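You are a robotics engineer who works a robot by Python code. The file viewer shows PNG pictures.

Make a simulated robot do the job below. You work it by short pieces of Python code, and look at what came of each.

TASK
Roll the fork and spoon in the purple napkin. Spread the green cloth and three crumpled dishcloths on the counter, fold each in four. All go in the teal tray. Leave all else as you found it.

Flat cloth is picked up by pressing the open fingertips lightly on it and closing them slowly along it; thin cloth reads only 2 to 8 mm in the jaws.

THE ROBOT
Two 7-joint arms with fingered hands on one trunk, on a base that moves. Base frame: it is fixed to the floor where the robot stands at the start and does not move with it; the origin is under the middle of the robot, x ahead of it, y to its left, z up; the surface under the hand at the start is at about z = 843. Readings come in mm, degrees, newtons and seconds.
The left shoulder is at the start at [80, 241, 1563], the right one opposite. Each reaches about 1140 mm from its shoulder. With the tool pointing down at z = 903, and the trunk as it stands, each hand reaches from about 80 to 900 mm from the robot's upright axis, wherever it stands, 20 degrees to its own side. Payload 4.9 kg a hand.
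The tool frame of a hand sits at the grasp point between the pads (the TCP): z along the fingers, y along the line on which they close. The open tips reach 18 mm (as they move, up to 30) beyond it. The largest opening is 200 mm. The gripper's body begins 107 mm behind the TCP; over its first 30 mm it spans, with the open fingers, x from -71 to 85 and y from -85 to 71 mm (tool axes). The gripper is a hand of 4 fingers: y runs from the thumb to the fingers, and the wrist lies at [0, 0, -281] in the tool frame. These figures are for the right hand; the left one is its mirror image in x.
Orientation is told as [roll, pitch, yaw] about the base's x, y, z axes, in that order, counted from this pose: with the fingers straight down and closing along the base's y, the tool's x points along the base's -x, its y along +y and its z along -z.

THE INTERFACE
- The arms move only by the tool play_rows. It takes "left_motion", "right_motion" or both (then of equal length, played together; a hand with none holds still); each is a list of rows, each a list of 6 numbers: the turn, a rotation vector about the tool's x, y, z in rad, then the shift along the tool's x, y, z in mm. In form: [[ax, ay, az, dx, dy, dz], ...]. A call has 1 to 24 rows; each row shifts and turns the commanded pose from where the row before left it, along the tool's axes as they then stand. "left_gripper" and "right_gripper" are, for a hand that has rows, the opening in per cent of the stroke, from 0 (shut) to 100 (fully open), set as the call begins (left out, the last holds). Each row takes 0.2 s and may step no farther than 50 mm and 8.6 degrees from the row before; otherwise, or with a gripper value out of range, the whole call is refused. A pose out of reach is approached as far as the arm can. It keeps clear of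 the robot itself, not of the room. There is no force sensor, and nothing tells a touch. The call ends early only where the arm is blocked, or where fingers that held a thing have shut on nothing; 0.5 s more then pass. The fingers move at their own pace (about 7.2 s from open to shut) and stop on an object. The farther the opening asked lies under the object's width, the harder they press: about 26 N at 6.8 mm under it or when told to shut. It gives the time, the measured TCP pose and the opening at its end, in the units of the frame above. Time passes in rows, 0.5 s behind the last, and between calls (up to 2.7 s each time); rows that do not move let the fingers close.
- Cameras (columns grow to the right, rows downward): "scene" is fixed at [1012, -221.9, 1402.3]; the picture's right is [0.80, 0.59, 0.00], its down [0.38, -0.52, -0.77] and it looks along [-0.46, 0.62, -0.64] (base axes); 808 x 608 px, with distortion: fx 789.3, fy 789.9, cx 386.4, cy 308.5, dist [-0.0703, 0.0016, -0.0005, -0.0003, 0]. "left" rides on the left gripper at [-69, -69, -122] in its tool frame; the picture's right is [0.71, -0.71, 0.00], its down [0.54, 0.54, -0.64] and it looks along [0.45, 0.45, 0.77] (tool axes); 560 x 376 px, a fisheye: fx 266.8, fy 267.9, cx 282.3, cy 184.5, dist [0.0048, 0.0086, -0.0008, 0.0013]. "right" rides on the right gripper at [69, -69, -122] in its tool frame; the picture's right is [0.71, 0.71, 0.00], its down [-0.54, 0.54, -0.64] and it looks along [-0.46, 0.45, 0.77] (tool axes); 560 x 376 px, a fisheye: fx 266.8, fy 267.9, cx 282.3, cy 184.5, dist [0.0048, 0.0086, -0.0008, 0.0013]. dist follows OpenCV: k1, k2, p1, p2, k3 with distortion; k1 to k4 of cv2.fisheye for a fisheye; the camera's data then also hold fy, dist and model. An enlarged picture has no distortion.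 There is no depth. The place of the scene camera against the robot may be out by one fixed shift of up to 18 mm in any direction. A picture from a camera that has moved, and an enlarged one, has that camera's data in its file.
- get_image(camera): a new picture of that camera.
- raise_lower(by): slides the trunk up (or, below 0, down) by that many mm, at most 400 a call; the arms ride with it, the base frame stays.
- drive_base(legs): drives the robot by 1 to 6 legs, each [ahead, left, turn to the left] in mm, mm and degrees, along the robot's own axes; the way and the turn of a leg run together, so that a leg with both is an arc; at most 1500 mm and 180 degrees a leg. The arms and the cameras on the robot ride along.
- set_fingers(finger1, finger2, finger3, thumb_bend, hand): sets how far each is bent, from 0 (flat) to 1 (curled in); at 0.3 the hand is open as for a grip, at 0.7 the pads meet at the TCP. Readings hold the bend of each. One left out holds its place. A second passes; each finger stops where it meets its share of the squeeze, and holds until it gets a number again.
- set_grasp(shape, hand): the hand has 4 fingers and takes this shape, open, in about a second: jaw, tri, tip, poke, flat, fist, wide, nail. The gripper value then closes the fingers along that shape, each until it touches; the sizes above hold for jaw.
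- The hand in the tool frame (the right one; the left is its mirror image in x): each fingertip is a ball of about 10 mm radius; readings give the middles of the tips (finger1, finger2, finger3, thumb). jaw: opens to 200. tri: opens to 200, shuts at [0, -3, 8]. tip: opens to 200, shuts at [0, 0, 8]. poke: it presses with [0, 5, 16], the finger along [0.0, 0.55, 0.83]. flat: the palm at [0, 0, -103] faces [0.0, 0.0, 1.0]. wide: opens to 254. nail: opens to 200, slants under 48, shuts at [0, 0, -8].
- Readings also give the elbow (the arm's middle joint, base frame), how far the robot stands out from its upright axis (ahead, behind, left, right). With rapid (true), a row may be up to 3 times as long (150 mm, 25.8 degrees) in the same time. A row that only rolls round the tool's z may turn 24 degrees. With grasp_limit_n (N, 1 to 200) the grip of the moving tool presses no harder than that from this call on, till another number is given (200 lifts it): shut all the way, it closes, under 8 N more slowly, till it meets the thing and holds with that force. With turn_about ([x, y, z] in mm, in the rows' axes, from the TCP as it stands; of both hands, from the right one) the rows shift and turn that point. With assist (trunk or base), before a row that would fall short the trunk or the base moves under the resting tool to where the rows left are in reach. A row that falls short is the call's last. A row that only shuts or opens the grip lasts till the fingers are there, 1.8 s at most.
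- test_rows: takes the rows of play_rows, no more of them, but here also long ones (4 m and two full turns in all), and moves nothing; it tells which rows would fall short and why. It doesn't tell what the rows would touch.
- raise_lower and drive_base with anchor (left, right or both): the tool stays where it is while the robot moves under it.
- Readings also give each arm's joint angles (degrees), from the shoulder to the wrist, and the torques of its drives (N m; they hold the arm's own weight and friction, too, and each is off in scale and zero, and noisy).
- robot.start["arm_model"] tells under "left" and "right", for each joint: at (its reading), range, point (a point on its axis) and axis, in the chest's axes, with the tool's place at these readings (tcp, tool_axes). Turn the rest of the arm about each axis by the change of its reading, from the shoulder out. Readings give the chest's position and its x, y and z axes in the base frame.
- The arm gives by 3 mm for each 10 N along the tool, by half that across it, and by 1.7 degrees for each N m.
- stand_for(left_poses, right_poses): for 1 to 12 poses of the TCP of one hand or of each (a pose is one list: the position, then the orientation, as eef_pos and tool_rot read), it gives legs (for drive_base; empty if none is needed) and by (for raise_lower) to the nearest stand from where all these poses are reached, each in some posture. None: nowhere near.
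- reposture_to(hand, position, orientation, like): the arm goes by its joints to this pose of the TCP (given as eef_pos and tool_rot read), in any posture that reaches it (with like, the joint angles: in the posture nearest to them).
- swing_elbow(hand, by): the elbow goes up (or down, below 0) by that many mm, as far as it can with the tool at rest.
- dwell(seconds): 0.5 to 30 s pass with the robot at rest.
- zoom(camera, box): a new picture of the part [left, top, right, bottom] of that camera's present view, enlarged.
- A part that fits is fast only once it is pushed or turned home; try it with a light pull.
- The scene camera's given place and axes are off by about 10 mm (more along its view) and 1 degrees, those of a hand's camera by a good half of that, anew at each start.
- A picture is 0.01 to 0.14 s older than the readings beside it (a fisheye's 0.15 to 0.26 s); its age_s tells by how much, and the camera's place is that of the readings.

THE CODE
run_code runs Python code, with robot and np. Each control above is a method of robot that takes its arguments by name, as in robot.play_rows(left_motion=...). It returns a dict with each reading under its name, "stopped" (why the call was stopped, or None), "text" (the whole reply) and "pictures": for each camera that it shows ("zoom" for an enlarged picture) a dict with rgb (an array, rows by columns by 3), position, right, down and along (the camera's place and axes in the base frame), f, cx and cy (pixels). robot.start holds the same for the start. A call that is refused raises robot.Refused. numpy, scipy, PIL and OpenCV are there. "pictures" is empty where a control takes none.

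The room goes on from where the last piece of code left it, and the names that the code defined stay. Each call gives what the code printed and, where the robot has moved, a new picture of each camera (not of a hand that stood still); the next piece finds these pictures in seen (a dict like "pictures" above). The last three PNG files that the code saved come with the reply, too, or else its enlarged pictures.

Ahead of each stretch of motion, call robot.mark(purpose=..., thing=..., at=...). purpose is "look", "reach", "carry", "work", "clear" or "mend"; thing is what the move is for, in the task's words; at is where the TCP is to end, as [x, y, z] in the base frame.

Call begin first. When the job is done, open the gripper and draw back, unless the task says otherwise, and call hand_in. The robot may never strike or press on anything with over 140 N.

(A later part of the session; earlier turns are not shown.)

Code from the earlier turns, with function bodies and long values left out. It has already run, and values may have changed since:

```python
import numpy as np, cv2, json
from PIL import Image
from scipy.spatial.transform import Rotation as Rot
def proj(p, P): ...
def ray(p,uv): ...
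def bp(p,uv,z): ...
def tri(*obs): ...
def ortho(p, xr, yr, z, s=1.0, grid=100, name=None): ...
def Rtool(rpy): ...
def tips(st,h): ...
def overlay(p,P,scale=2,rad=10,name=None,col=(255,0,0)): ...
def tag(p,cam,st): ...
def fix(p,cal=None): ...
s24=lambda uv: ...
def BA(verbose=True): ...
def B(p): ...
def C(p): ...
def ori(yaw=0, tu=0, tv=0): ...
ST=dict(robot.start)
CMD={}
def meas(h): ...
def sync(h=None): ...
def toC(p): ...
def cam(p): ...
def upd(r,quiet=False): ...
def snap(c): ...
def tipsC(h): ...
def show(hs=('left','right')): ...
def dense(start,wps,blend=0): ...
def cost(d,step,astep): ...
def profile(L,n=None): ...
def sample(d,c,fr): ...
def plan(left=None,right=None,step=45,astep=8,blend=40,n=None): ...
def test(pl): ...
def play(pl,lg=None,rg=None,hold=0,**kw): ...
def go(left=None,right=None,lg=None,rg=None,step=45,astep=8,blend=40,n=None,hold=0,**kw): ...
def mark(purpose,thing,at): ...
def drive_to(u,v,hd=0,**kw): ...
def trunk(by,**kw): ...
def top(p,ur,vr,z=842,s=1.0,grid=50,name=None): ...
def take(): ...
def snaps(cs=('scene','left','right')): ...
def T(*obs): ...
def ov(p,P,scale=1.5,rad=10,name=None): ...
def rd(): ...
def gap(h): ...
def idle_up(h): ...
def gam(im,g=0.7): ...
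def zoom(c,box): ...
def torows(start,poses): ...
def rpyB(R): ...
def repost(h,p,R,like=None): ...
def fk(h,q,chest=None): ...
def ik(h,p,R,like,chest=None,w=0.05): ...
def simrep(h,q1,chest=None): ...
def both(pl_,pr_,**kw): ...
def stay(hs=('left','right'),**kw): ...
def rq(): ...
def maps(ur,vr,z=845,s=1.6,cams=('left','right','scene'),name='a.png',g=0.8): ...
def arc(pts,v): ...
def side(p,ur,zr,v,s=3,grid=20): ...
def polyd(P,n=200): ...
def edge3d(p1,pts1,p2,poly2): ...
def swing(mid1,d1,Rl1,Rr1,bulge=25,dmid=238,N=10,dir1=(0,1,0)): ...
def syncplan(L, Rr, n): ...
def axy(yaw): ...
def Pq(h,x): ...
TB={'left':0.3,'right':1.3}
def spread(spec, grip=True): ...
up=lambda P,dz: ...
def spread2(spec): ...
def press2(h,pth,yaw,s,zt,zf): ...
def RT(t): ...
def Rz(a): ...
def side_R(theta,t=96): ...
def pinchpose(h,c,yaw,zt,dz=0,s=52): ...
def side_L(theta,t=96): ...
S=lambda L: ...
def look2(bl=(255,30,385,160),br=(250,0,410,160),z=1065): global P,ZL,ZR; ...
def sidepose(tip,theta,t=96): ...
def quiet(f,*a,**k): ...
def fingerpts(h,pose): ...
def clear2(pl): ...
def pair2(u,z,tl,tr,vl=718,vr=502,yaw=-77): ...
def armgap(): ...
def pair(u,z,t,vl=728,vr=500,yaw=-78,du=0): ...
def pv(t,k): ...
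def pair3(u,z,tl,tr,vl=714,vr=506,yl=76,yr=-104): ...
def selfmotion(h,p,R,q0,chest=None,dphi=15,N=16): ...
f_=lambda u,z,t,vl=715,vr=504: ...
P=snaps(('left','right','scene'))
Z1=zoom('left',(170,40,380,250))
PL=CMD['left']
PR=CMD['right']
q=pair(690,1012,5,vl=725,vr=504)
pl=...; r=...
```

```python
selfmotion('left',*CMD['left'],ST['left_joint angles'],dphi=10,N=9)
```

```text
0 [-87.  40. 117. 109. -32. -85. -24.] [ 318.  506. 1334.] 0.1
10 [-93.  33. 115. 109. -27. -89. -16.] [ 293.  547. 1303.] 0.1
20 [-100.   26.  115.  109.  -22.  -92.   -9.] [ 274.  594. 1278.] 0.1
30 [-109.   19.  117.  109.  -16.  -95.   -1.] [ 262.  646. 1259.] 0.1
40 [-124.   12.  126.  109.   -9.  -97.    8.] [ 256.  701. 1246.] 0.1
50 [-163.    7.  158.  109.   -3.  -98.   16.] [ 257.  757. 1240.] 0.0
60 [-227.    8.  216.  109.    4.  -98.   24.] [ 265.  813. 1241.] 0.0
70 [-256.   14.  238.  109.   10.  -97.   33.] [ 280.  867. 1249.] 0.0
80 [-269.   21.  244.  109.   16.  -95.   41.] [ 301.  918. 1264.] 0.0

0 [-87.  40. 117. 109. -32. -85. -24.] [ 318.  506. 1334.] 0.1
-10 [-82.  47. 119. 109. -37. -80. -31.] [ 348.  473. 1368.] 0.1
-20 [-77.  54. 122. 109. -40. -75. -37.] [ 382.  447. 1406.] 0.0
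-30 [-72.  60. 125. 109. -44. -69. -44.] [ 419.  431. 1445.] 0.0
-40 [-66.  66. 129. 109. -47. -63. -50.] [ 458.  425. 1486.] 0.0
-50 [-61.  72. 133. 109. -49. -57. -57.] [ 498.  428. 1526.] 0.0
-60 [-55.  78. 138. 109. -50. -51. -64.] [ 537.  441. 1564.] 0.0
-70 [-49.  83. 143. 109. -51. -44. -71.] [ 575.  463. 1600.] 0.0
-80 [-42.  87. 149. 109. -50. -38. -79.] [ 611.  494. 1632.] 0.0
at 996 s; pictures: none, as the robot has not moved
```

```python
for tl,tr,u0 in ((0,8,490),(3,10,490),(0,0,490),(-4,5,490)):
    path=[pair2(u,z,a,b,vl=725,vr=504,yaw=-78) for u,z,a,b in ((u0+2,1000,tl,tr),(u0,936,tl,tr),(560,912,tl+2,tr*0.8),(640,882,3,3),(692,871,0,0))]
    pl=plan(left=[p[0] for p in path],right=[p[1] for p in path],step=28,blend=25)
    r=quiet(test,pl);print(tl,tr,len(pl['left']),r['text'][:300].replace('\n',' | '),clear2(pl).min())
P=snaps(('left','right'))
Image.fromarray(gam(np.hstack([top(P[c],(620,760),(460,780),868,2.5,grid=20) for c in ('left','right')]),0.8)).save('a.png')
```

```text
0 8 18 every row is in reach | left fingertips at the last pose, as now bent (base frame): [[568.0, 753.0, 866.0], [529.0, 863.0, 862.0], [473.0, 963.0, 866.0], [512.0, 855.0, 862.0]] | right fingertips at the last pose, as now bent (base frame): [[518.0, 747.0, 864.0], [576.0, 647.0, 861.0], [613.0, 538.0, 86 48.0
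3 10 18 left hand would fall short: row 8, 9, 10 (row 8: joint 3 at its end (1 is at the shoulder); short by 7.0 mm and 0.0 degrees; another posture of the arm reaches the last pose; with assist the robot looks for a place from which the rows are in reach) | left fingertips at the last pose, as now bent (base 48.0
0 0 18 every row is in reach | left fingertips at the last pose, as now bent (base frame): [[568.0, 753.0, 866.0], [529.0, 863.0, 862.0], [473.0, 963.0, 866.0], [512.0, 855.0, 862.0]] | right fingertips at the last pose, as now bent (base frame): [[518.0, 747.0, 864.0], [576.0, 647.0, 861.0], [613.0, 538.0, 86 47.0
-4 5 18 every row is in reach | left fingertips at the last pose, as now bent (base frame): [[568.0, 753.0, 866.0], [529.0, 863.0, 862.0], [473.0, 964.0, 866.0], [512.0, 855.0, 862.0]] | right fingertips at the last pose, as now bent (base frame): [[518.0, 747.0, 864.0], [576.0, 647.0, 861.0], [613.0, 538.0, 86 48.0
at 997 s; pictures: scene, a.png
```

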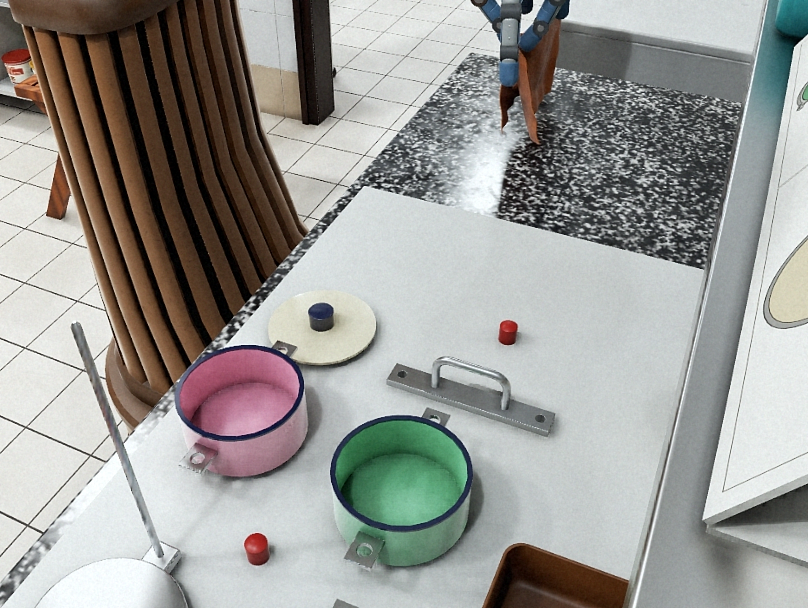

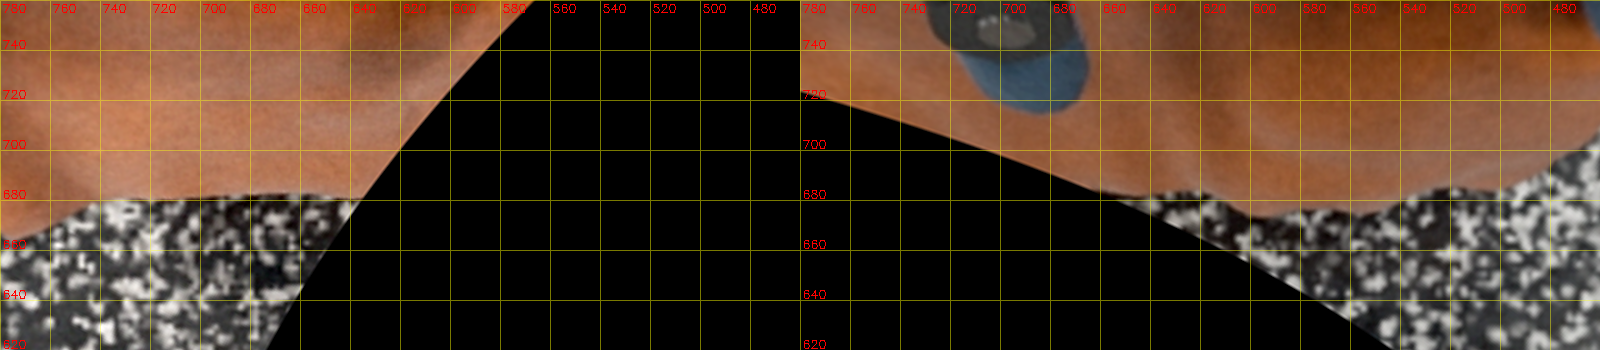

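```python
path=[pair2(u,z,a,b,vl=725,vr=504,yaw=-78) for u,z,a,b in ((492,1002,-2,0),(490,936,-2,0),(560,912,2,4),(640,882,3,3),(692,871,0,0))]
pl=plan(left=[p[0] for p in path],right=[p[1] for p in path],step=26,blend=22)
r=quiet(test,pl);print(len(pl['left']),r['text'][:100],clear2(pl).min())
if 'short' not in r['text']:
    mark('work','orange dishcloth',(692,725,871));play(pl)
    show();print(gap('left'),gap('right'))
    P=maps((500,760),(440,800),845,1.8)
```

```text
20 every row is in reach
left fingertips at the last pose, as now bent (base frame): [[568.0, 753.0, 86 48.0
left tcp [694.4 726.1 871.3] err [ 0.4  0.4 -0.1] 0.2 w 0.0 tip q [-72.3, 42.6, 120.6, 86.2, -39.1, -66.8, -27.3] elbow [ 390.  515. 1345.]
right tcp [692.3 504.9 871. ] err [ 0.8  0.1 -0.3] 0.2 w 0.0 tip q [2.8, 3.3, -31.0, 80.3, 1.6, -82.8, 16.6] elbow [ 331.  314. 1244.]
t 1002.5 base [188. 535.] 0.6 chest z 1688.5
19.0 19.5
at 1003 s; pictures: scene, right, left, a.png
```

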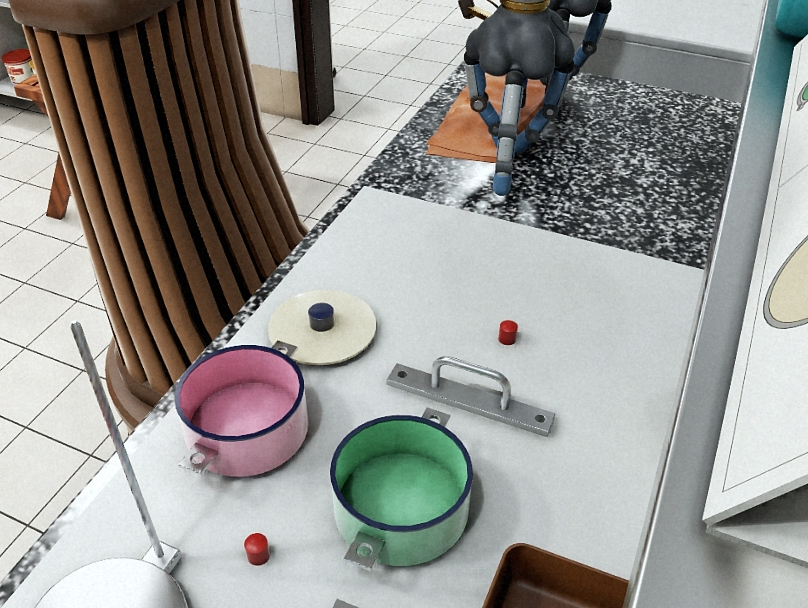

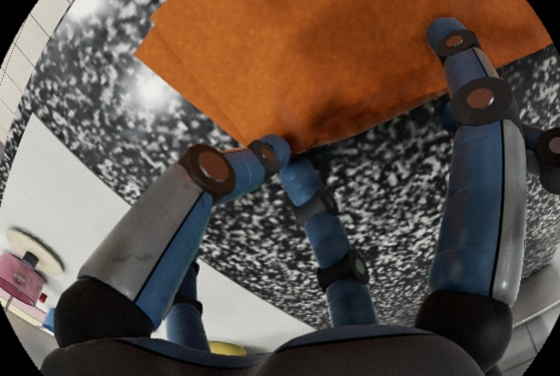

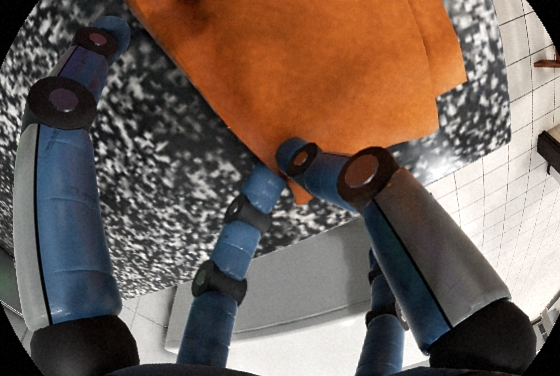

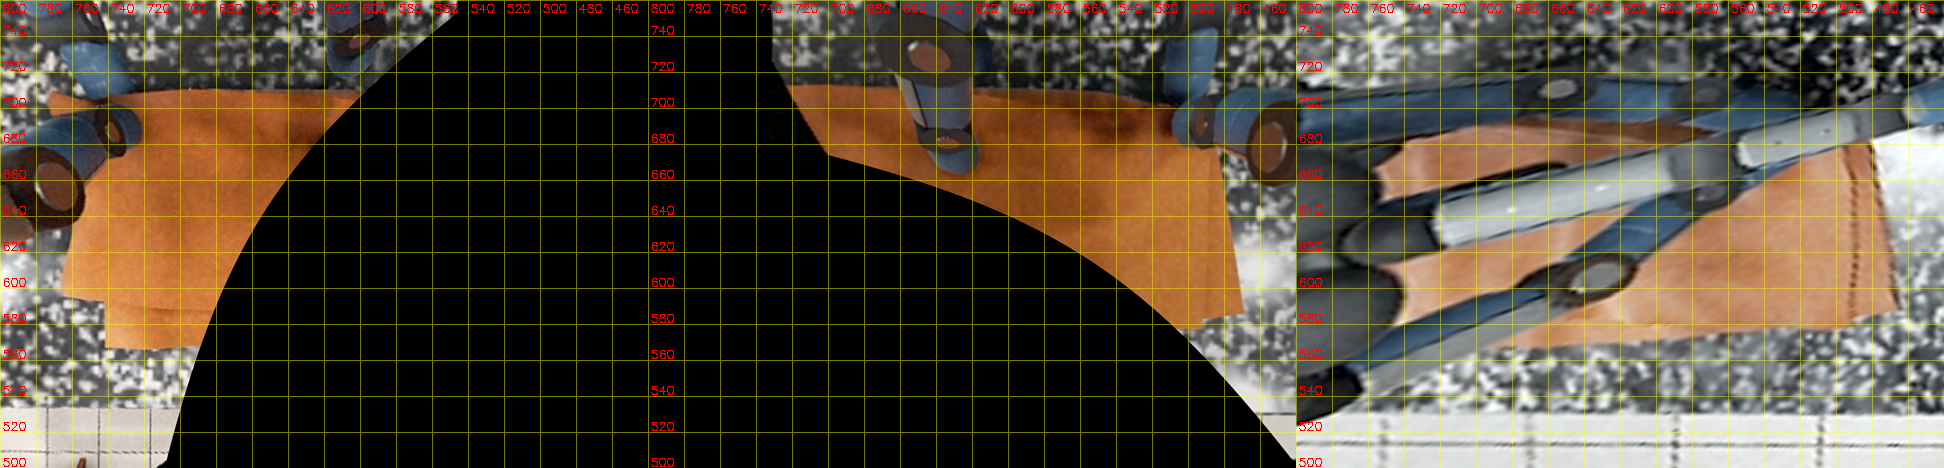

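```python
pL,RL=CMD['left']
def thumbpose(pt,yaw,s,tu,tv):
    R=ori(yaw,tu,tv);return (Pq('left',np.array(pt,float)-R@np.array([0,-s/2,8.])),R)
TP=thumbpose((607,759,885),-105,38,15,-6)
W=[(pL+np.array([12,2,0]),RL),(pL+np.array([16,30,32]),ori(-78,0,-3)),(Pq('left',(690,800,912)),ori(-92,6,-6)),TP]
pl=plan(left=W[1:],step=25,blend=25)
full={'left':pl['left'],'right':[CMD['right']]*len(pl['left'])}
r=quiet(test,pl);print(len(pl['left']),r['text'][:500],clear2(full))
```

```text
8 every row is in reach
left fingertips at the last pose, as now bent (base frame): [[442.0, 757.0, 896.0], [458.0, 873.0, 892.0], [454.0, 988.0, 889.0], [440.0, 873.0, 886.0]] [54. 67. 69. 75. 68. 63. 72. 80.]
at 1003 s; pictures: scene
```

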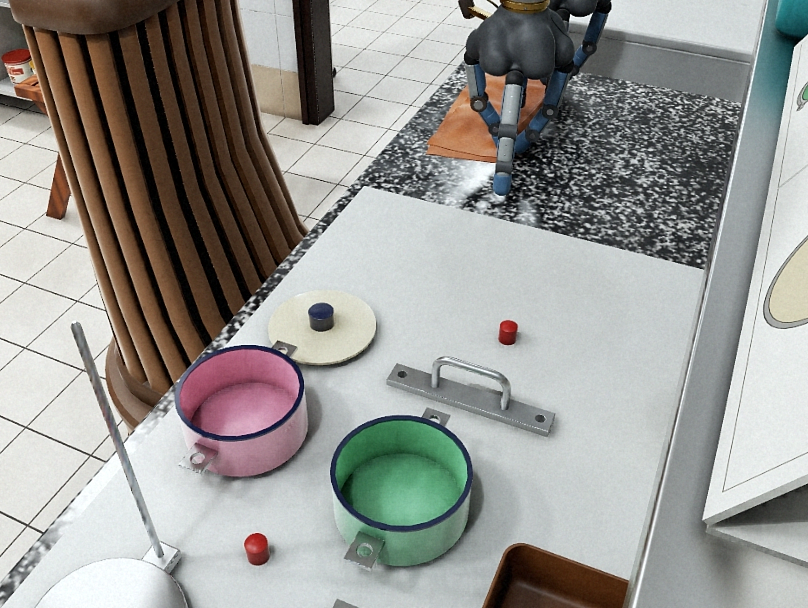

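```python
TP=thumbpose((607,759,880),-105,38,15,-10)
mark('clear','orange dishcloth',W[1][0])
go(left=[W[0]],lg=9,n=4)
mark('mend','orange dishcloth',TP[0])
go(left=[W[1],W[2],TP],step=25,blend=25)
show();print(gap('left'),gap('right'));print(tipsC('left').round(1))
P=snaps(('left','right','scene'))
Image.fromarray(gam(np.hstack([top(P['left'],(520,740),(640,820),844,3.5,grid=20),top(P['right'],(520,740),(450,630),844,3.5,grid=20)]),0.8)).save('a.png')
```

```text
left tcp [624.9 756.3 893.7] err [ 0.3 -0.4  0.1] 0.1 w 19.8 tip q [-89.1, 39.7, 141.2, 103.4, -5.8, -71.5, -72.4] elbow [ 298.  517. 1324.]
right tcp [692.3 505.  870.9] err [ 0.8  0.2 -0.4] 0.2 w 0.0 tip q [2.8, 3.4, -31.0, 80.2, 1.6, -82.8, 16.6] elbow [ 332.  315. 1244.]
t 1006.6 base [188. 535.] 0.6 chest z 1688.1
38.1 19.5
[[581.  619.  920.8]
 [645.2 750.6 891.1]
 [661.9 898.4 891.9]
 [609.6 759.4 880.8]]
at 1007 s; pictures: scene, left, a.png
```

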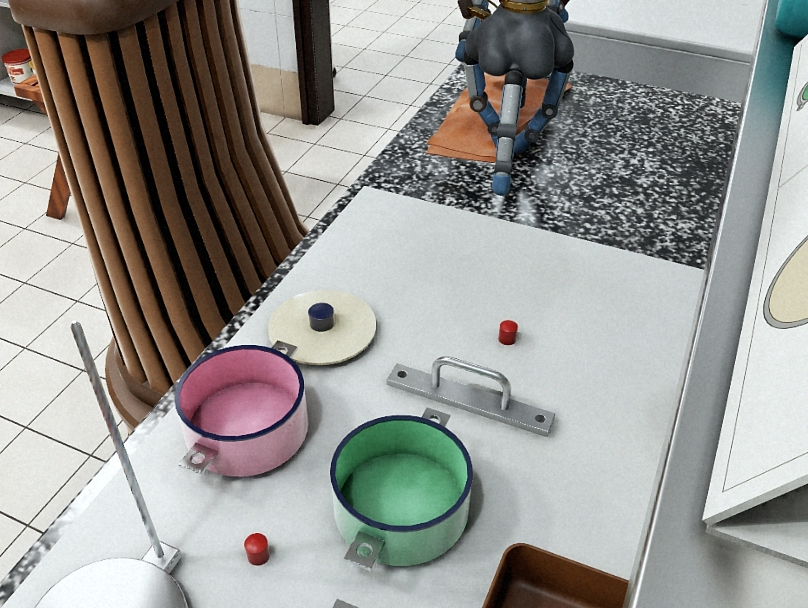

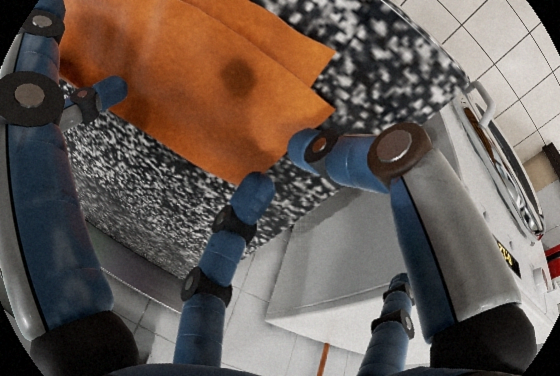

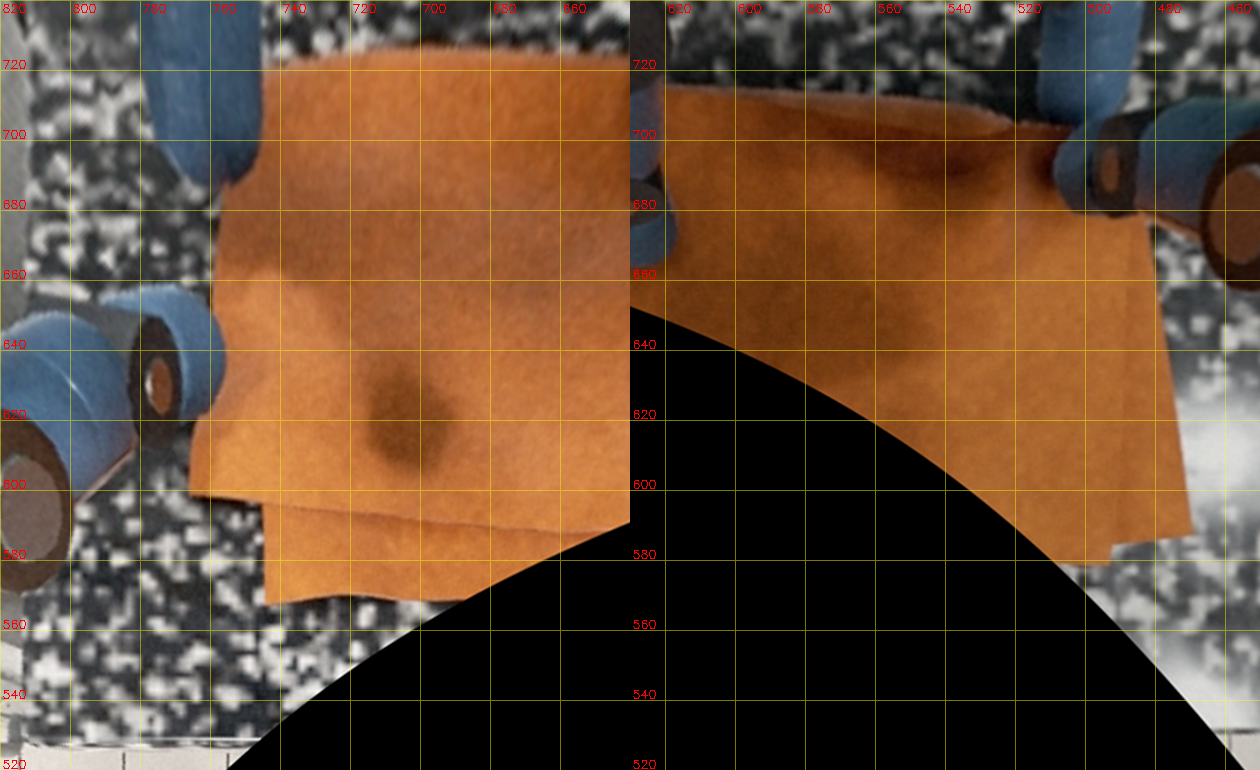

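```python
A0=thumbpose((607.5,757.5,850.6),-103,38,13,-10)
A1=thumbpose((590,751,850.8),-99,38,11,-10)
A2=thumbpose((576,743.5,851.8),-96,38,10,-10)
r=quiet(test,plan(left=[A0,A1,A2],step=8,blend=2));print(r['text'][:400])
if 'short' not in r['text']:
    mark('mend','orange dishcloth',A2[0])
    go(left=[up(A0,10),A0],step=10,blend=4)
    print(tipsC('left').round(1))
    go(left=[A1,A2],step=6,blend=8)
    print(tipsC('left').round(1),gap('right'))
    P=snaps(('left','right','scene'))
    Image.fromarray(gam(np.hstack([top(P['left'],(520,740),(640,820),844,3.5,grid=20),top(P['right'],(520,740),(450,630),844,3.5,grid=20)]),0.8)).save('a.png')
```

```text
every row is in reach
left fingertips at the last pose, as now bent (base frame): [[431.0, 713.0, 899.0], [440.0, 857.0, 860.0], [404.0, 1001.0, 854.0], [403.0, 852.0, 852.0]]
[[586.4 617.4 893.8]
 [646.  750.4 860.9]
 [658.9 898.6 860.3]
 [610.4 757.9 852.2]]
[[574.3 602.8 899.5]
 [615.8 740.5 859.2]
 [611.7 889.1 854.2]
 [578.5 743.2 851.6]] 19.5
at 1010 s; pictures: scene, left, a.png
```

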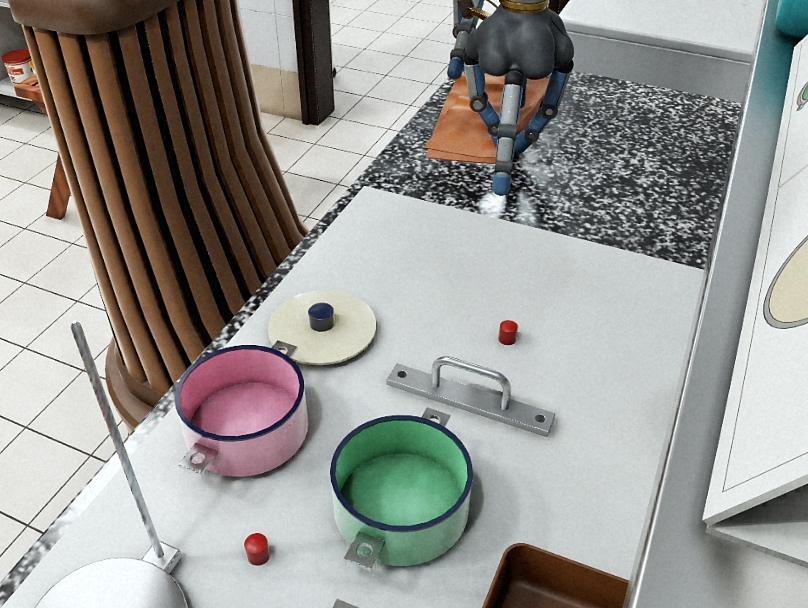

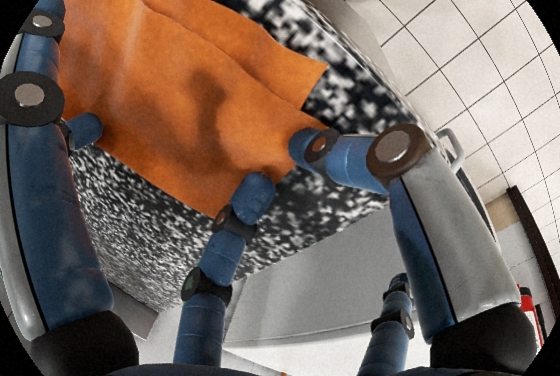

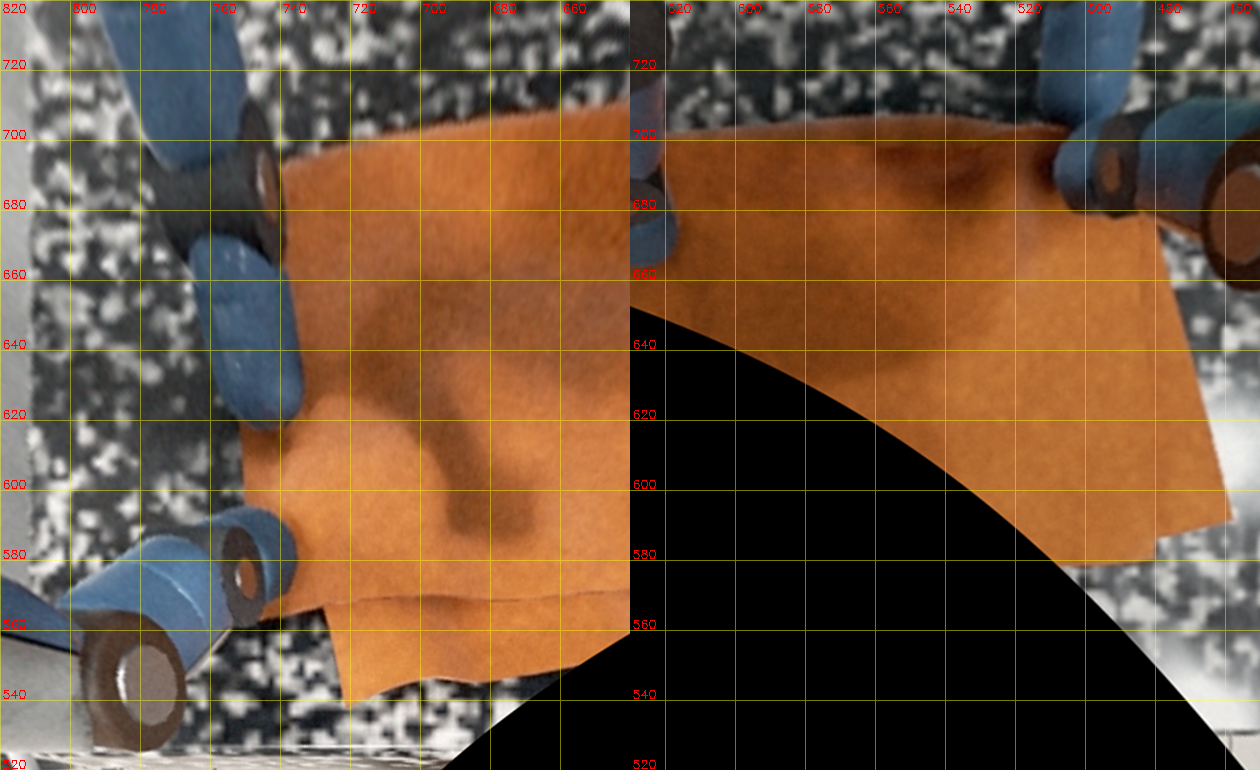

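```python
def twotip(h,pt,pf,zt,zf,roll=0):
    pt=np.array(pt,float);pf=np.array(pf,float);d=pf-pt;s_=np.linalg.norm(d);a=d/s_;yaw=np.degrees(np.arctan2(-a[0],a[1]))
    t=np.degrees(np.arcsin((zf-zt)/s_))+TB[h]*abs(a[0]);R=ori(yaw,t*a[0],t*a[1])
    R=Rot.from_rotvec(R[:,1]*np.radians(roll)).as_matrix()@R
    m=np.r_[(pt+pf)/2,(zt+zf)/2];return (Pq(h,m-8*R[:,2]),R),s_
S0,s0=twotip('left',(545,713),(585,746),850.3,850.3,roll=-6);print(s0,(S0[0]+S0[1]@np.array([-140,0,-3])).round())
pR,RR_=CMD['right'];pL,RL=CMD['left']
WR=[(pR+np.array([14,-8,35]),RR_),(Pq('right',(660,470,950)),ori(-30,0))]
WL=[up(CMD['left'],20),up(S0,30)]
pl=plan(left=WL,right=WR,step=25,blend=15)
r=quiet(test,pl);print(len(pl['left']),r['text'][:300],clear2(pl))
r=quiet(test,plan(left=WL+[S0]));print(r['text'][:300])
```

```text
51.85556864985669 [655. 624. 876.]
9 every row is in reach
left fingertips at the last pose, as now bent (base frame): [[508.0, 747.0, 917.0], [407.0, 851.0, 881.0], [279.0, 927.0, 886.0], [384.0, 821.0, 880.0]]
right fingertips at the last pose, as now bent (base frame): [[432.0, 637.0, 943.0], [545.0, 613.0, 940.0], [651.0, 568.0, 94 [ 92.  95.  72.  55.  56.  73.  99. 120. 123.]
every row is in reach
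left fingertips at the last pose, as now bent (base frame): [[508.0, 748.0, 887.0], [407.0, 851.0, 851.0], [279.0, 927.0, 856.0], [384.0, 821.0, 850.0]]
at 1010 s; pictures: scene
```

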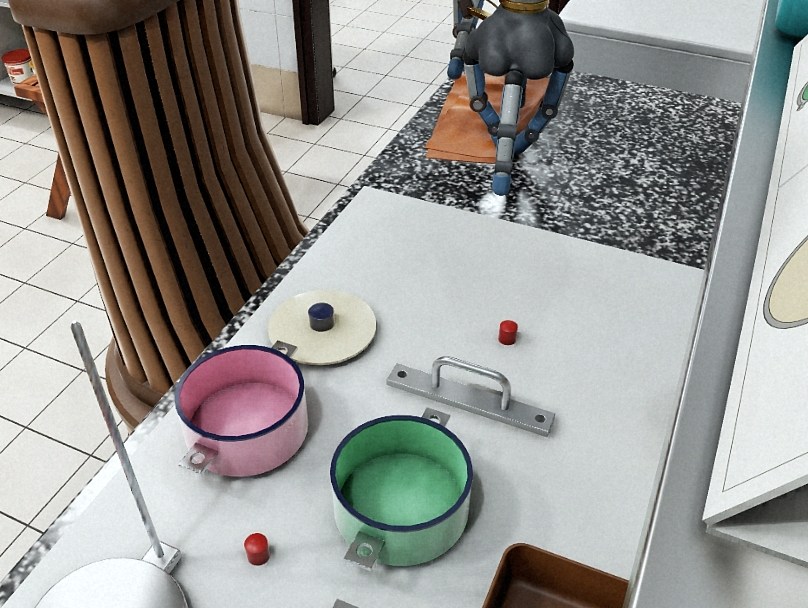

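```python
mark('clear','orange dishcloth',WR[-1][0])
go(right=[(pR+np.array([12,-1,0]),RR_)],rg=12,n=4)
mark('mend','orange dishcloth',up(S0,22)[0])
go(left=[up(CMD['left'],20),up(S0,22)],right=WR,step=25,blend=15,lg=16.5,rg=23)
show();print(gap('left'),gap('right'));print(tipsC('left').round(1))
P=snaps(('left','right','scene'))
Image.fromarray(gam(np.hstack([top(P['left'],(510,730),(640,820),843,3.5,grid=20),top(P['right'],(510,730),(430,660),843,3.5,grid=20)]),0.8)).save('a.png')
```

```text
left tcp [566.2 730.9 880.7] err [-0.2  0.   0. ] 0.4 w 34.0 tip q [-70.4, 56.4, 146.1, 103.8, -27.1, -60.5, -34.0] elbow [ 409.  453. 1412.]
right tcp [659.  470.1 949.8] err [-0.5 -0.7 -0.5] 0.4 w 46.5 tip q [5.2, -4.8, -26.8, 99.0, -2.1, -94.3, -38.0] elbow [ 270.  314. 1240.]
t 1014.6 base [188. 535.] 0.6 chest z 1688.1
52.0 66.3
[[656.3 618.9 909.9]
 [587.  746.4 873.1]
 [474.  845.2 877.9]
 [546.8 713.4 872.1]]
at 1015 s; pictures: scene, right, left, a.png
```

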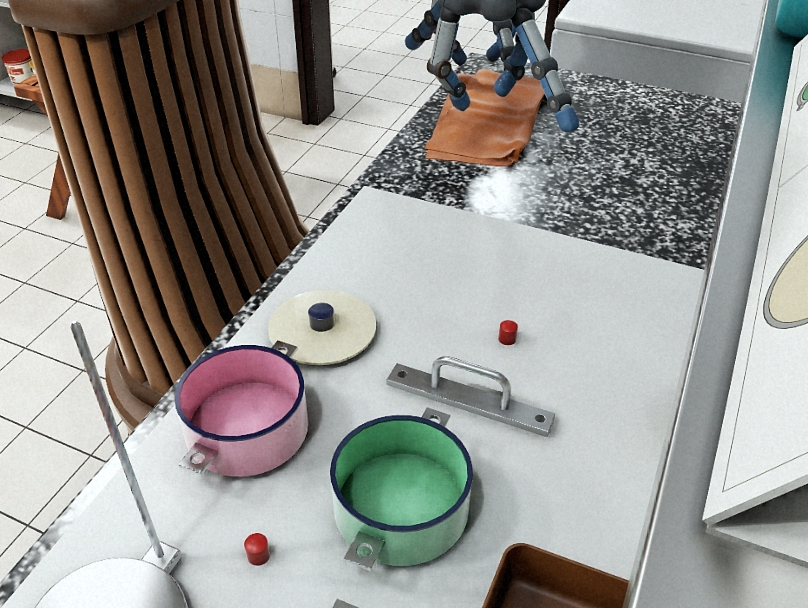

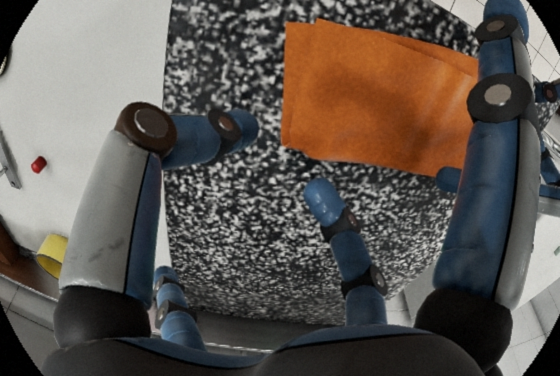

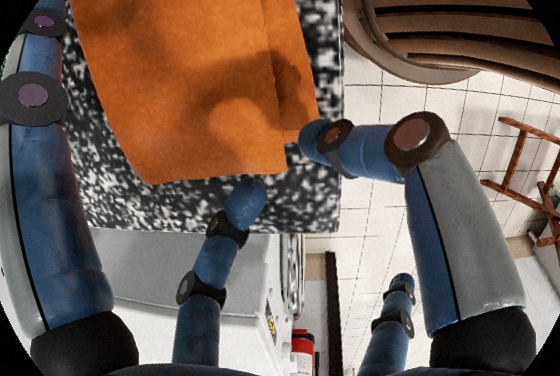

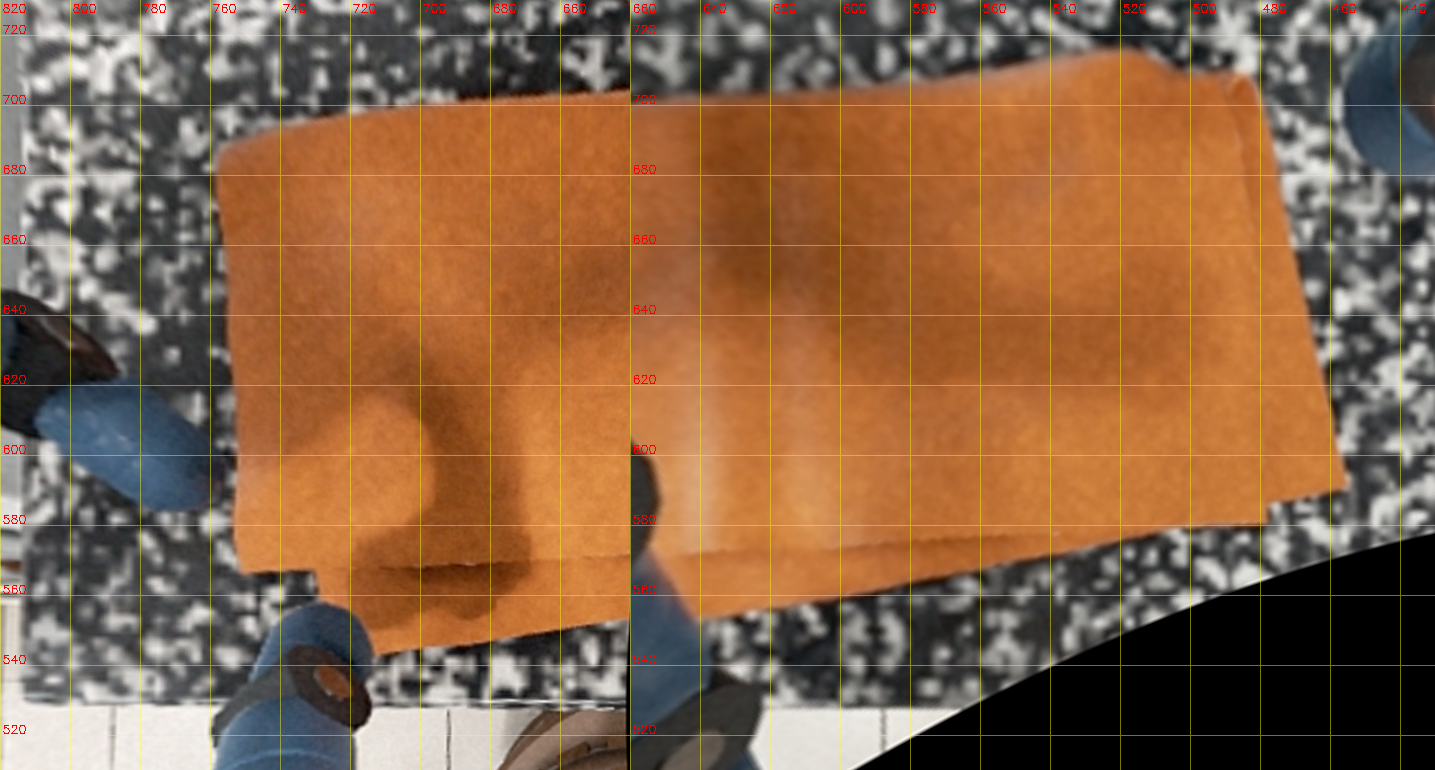

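```python
S0,s0=twotip('left',(546.5,715),(587.5,747),850.2,850.2,roll=-6)
mark('mend','orange dishcloth',S0[0])
go(left=[S0],n=3)
print(tipsC('left').round(1))
S1=(S0[0]+np.array([3,1,0]),Rz(-6)@S0[1])
go(left=[S1],n=5,lg=4.5)
print(tipsC('left').round(1),gap('left'))
P=snaps(('left','right','scene'))
Image.fromarray(gam(np.hstack([top(P['left'],(510,730),(640,820),843,3.5,grid=20),top(P['right'],(510,730),(430,660),843,3.5,grid=20)]),0.8)).save('a.png')
Z1=zoom('left',(170,40,380,250));Image.fromarray(gam(Z1['rgb'],0.7)).resize((840,840)).save('b.png')
```

```text
[[655.6 618.5 888.6]
 [589.1 747.5 852. ]
 [478.4 848.9 857.2]
 [548.2 715.5 851.2]]
[[635.4 630.8 865.2]
 [577.8 738.6 855.4]
 [507.1 837.3 842.6]
 [561.2 727.  853.7]] 20.4
at 1017 s; pictures: scene, left, a.png, b.png
```

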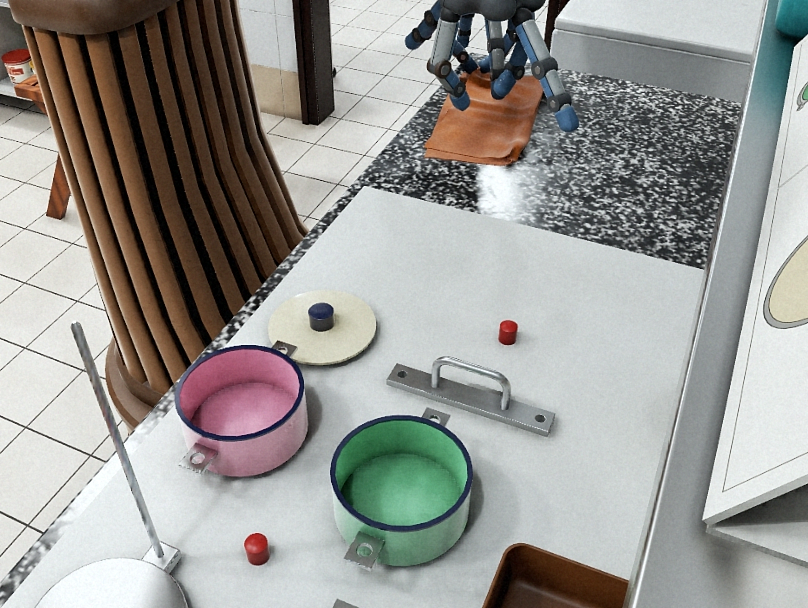

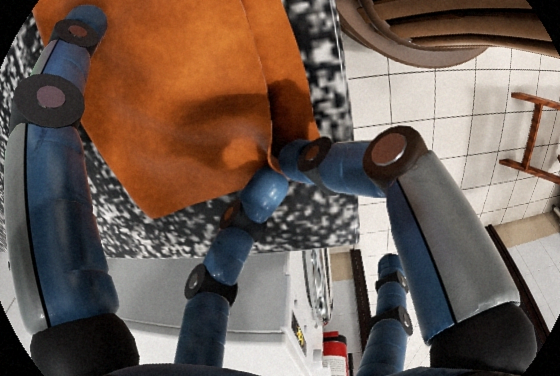

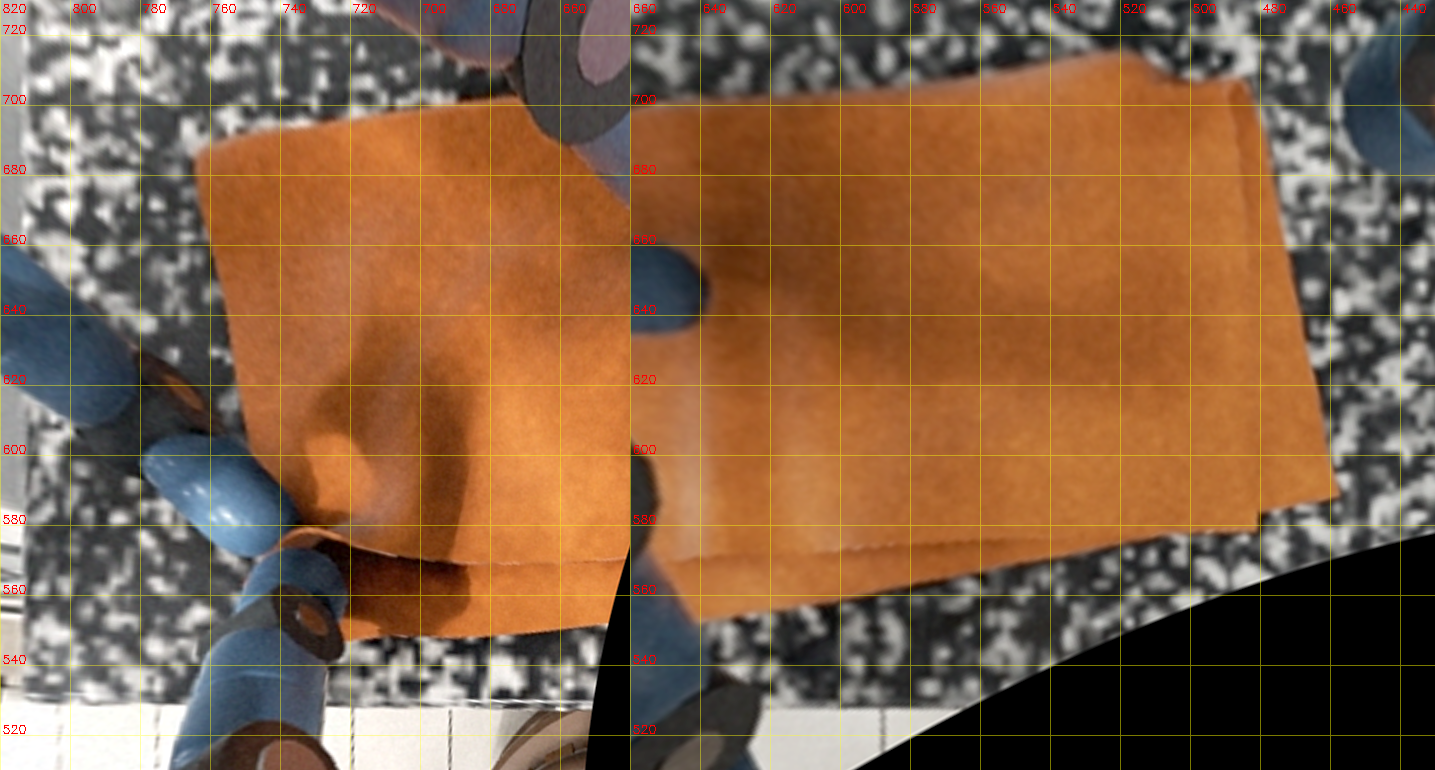

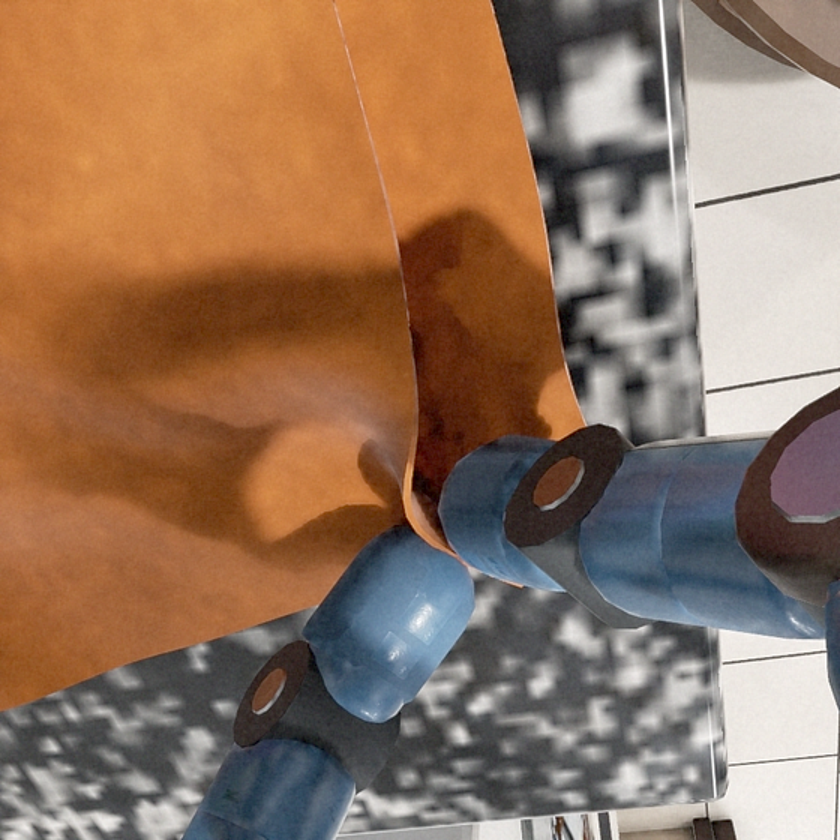

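```python
mark('mend','orange dishcloth',CMD['left'][0]+np.array([0,0,35]))
stay(('left',),lg=0,grasp_limit_n=12)
print(gap('left'))
go(left=[up(CMD['left'],35)],n=4)
print(tipsC('left').round(1),gap('left'))
P=snaps(('left','right','scene'))
Image.fromarray(gam(np.hstack([top(P['left'],(510,730),(640,820),843,3.5,grid=20),top(P['right'],(510,730),(430,660),843,3.5,grid=20)]),0.8)).save('a.png')
Z1=zoom('left',(170,40,380,250));Image.fromarray(gam(Z1['rgb'],0.7)).resize((840,840)).save('b.png')
```

```text
19.3
[[632.2 635.4 898.7]
 [577.5 737.9 889.9]
 [510.7 830.4 875.9]
 [561.3 727.3 889.8]] 19.3
at 1019 s; pictures: scene, left, a.png, b.png
```

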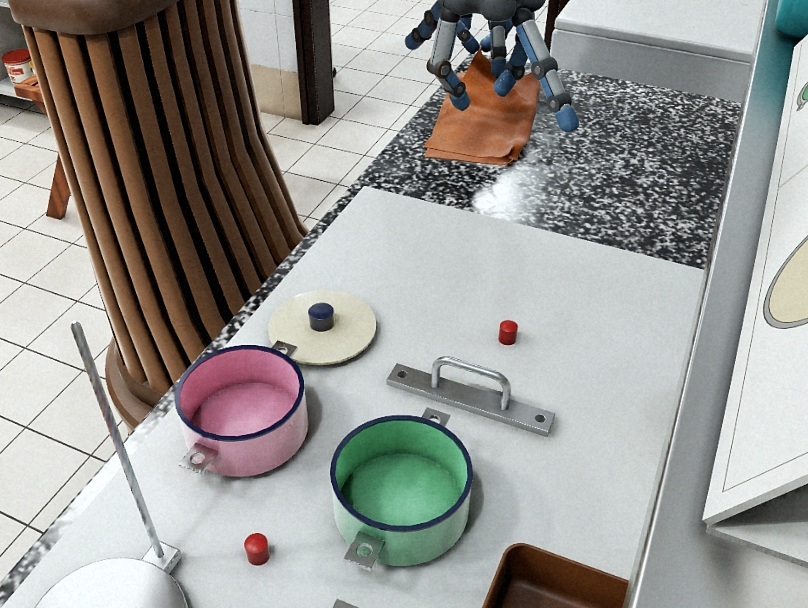

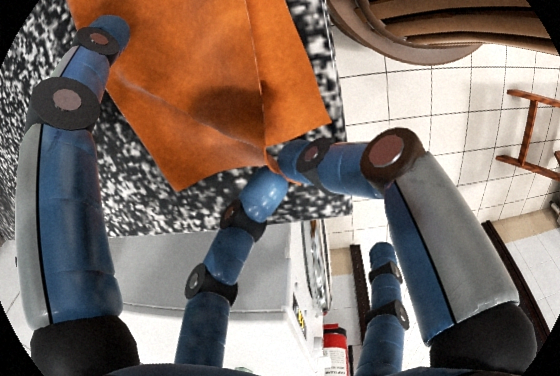

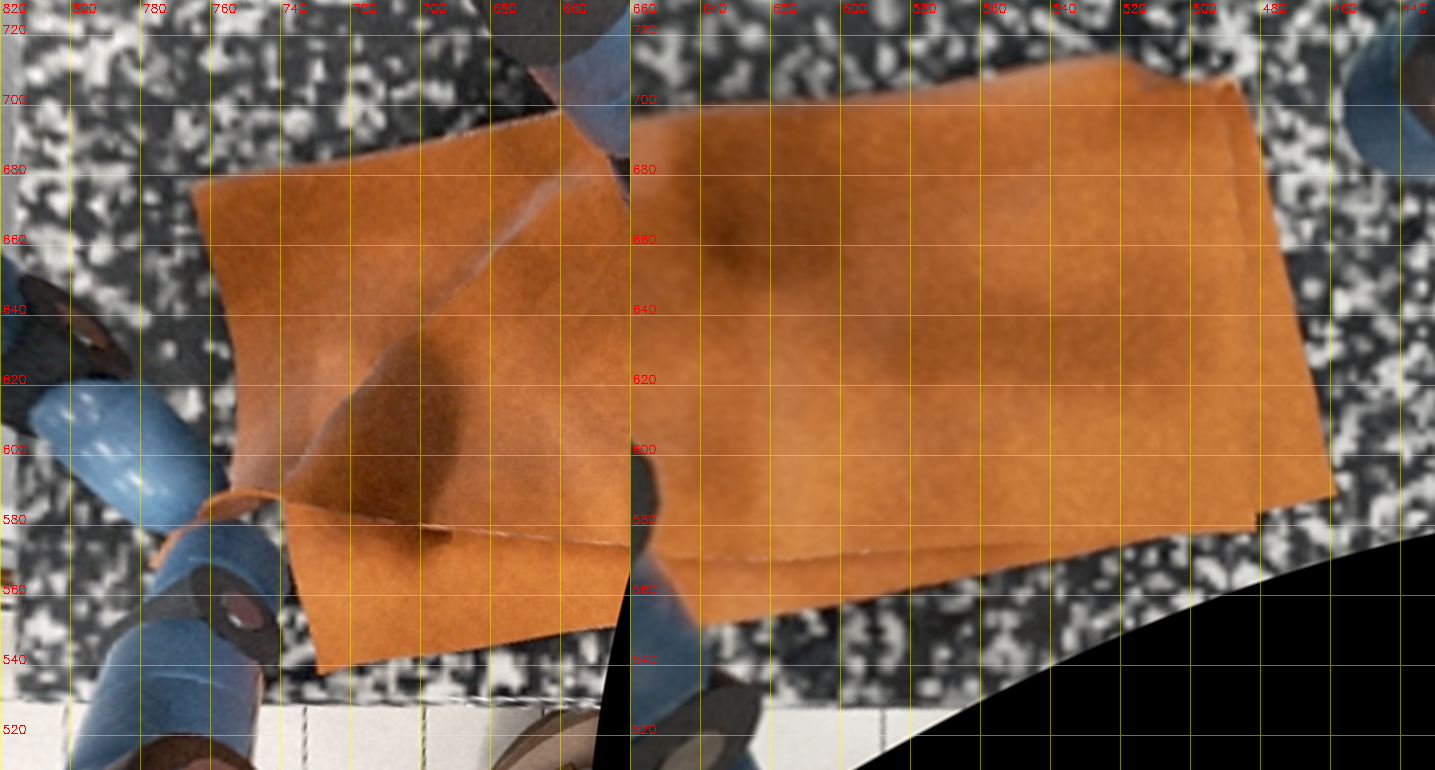

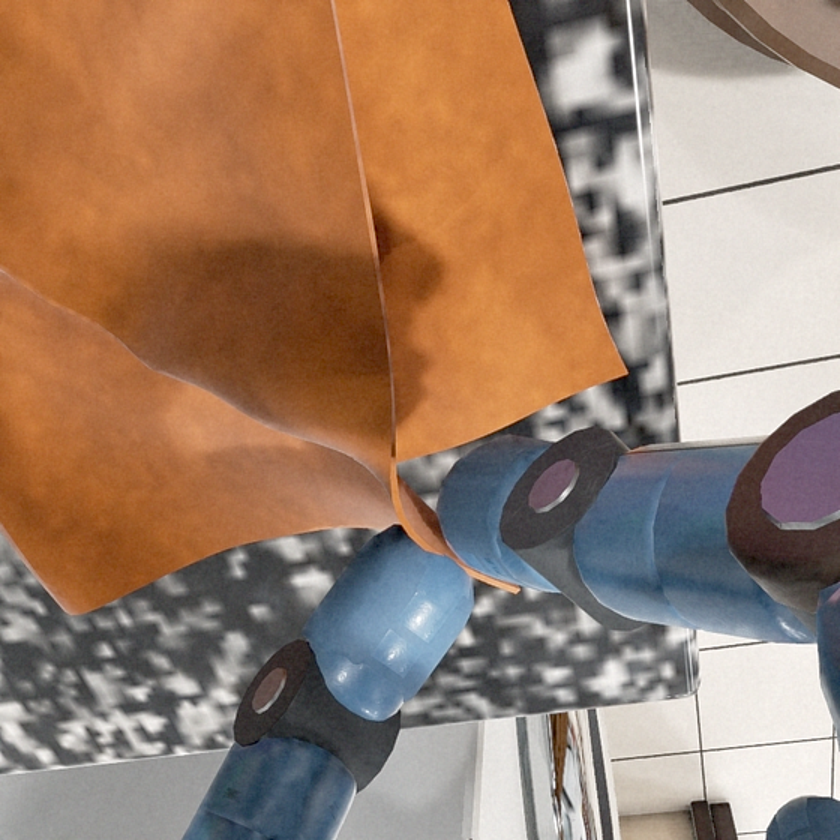

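```python
pL,RL=CMD['left']
W=[(pL+np.array([-8,-10,8]),Rz(-4)@RL),(pL+np.array([-19,-22,2]),Rz(-8)@RL)]
r=quiet(test,plan(left=W));print(r['text'][:300])
if 'short' not in r['text']:
    mark('mend','orange dishcloth',W[-1][0]);go(left=W,step=8,blend=8)
print(tipsC('left').round(1),gap('left'))
def lk():
    global P,Z1
    P=snaps(('left','right','scene'))
    Image.fromarray(gam(np.hstack([top(P['left'],(500,730),(640,820),843,3.5,grid=20),top(P['right'],(500,730),(430,660),843,3.5,grid=20)]),0.8)).save('a.png')
    Z1=zoom('left',(170,40,380,250));Image.fromarray(gam(Z1['rgb'],0.7)).resize((840,840)).save('b.png')
lk()
```

```text
every row is in reach
left fingertips at the last pose, as now bent (base frame): [[454.0, 721.0, 902.0], [392.0, 819.0, 893.0], [317.0, 907.0, 877.0], [376.0, 807.0, 892.0]]
[[600.4 606.2 901.5]
 [559.7 715.  892.3]
 [505.8 815.4 877.9]
 [542.3 706.6 892.2]] 19.3
at 1021 s; pictures: scene, left, a.png, b.png
```

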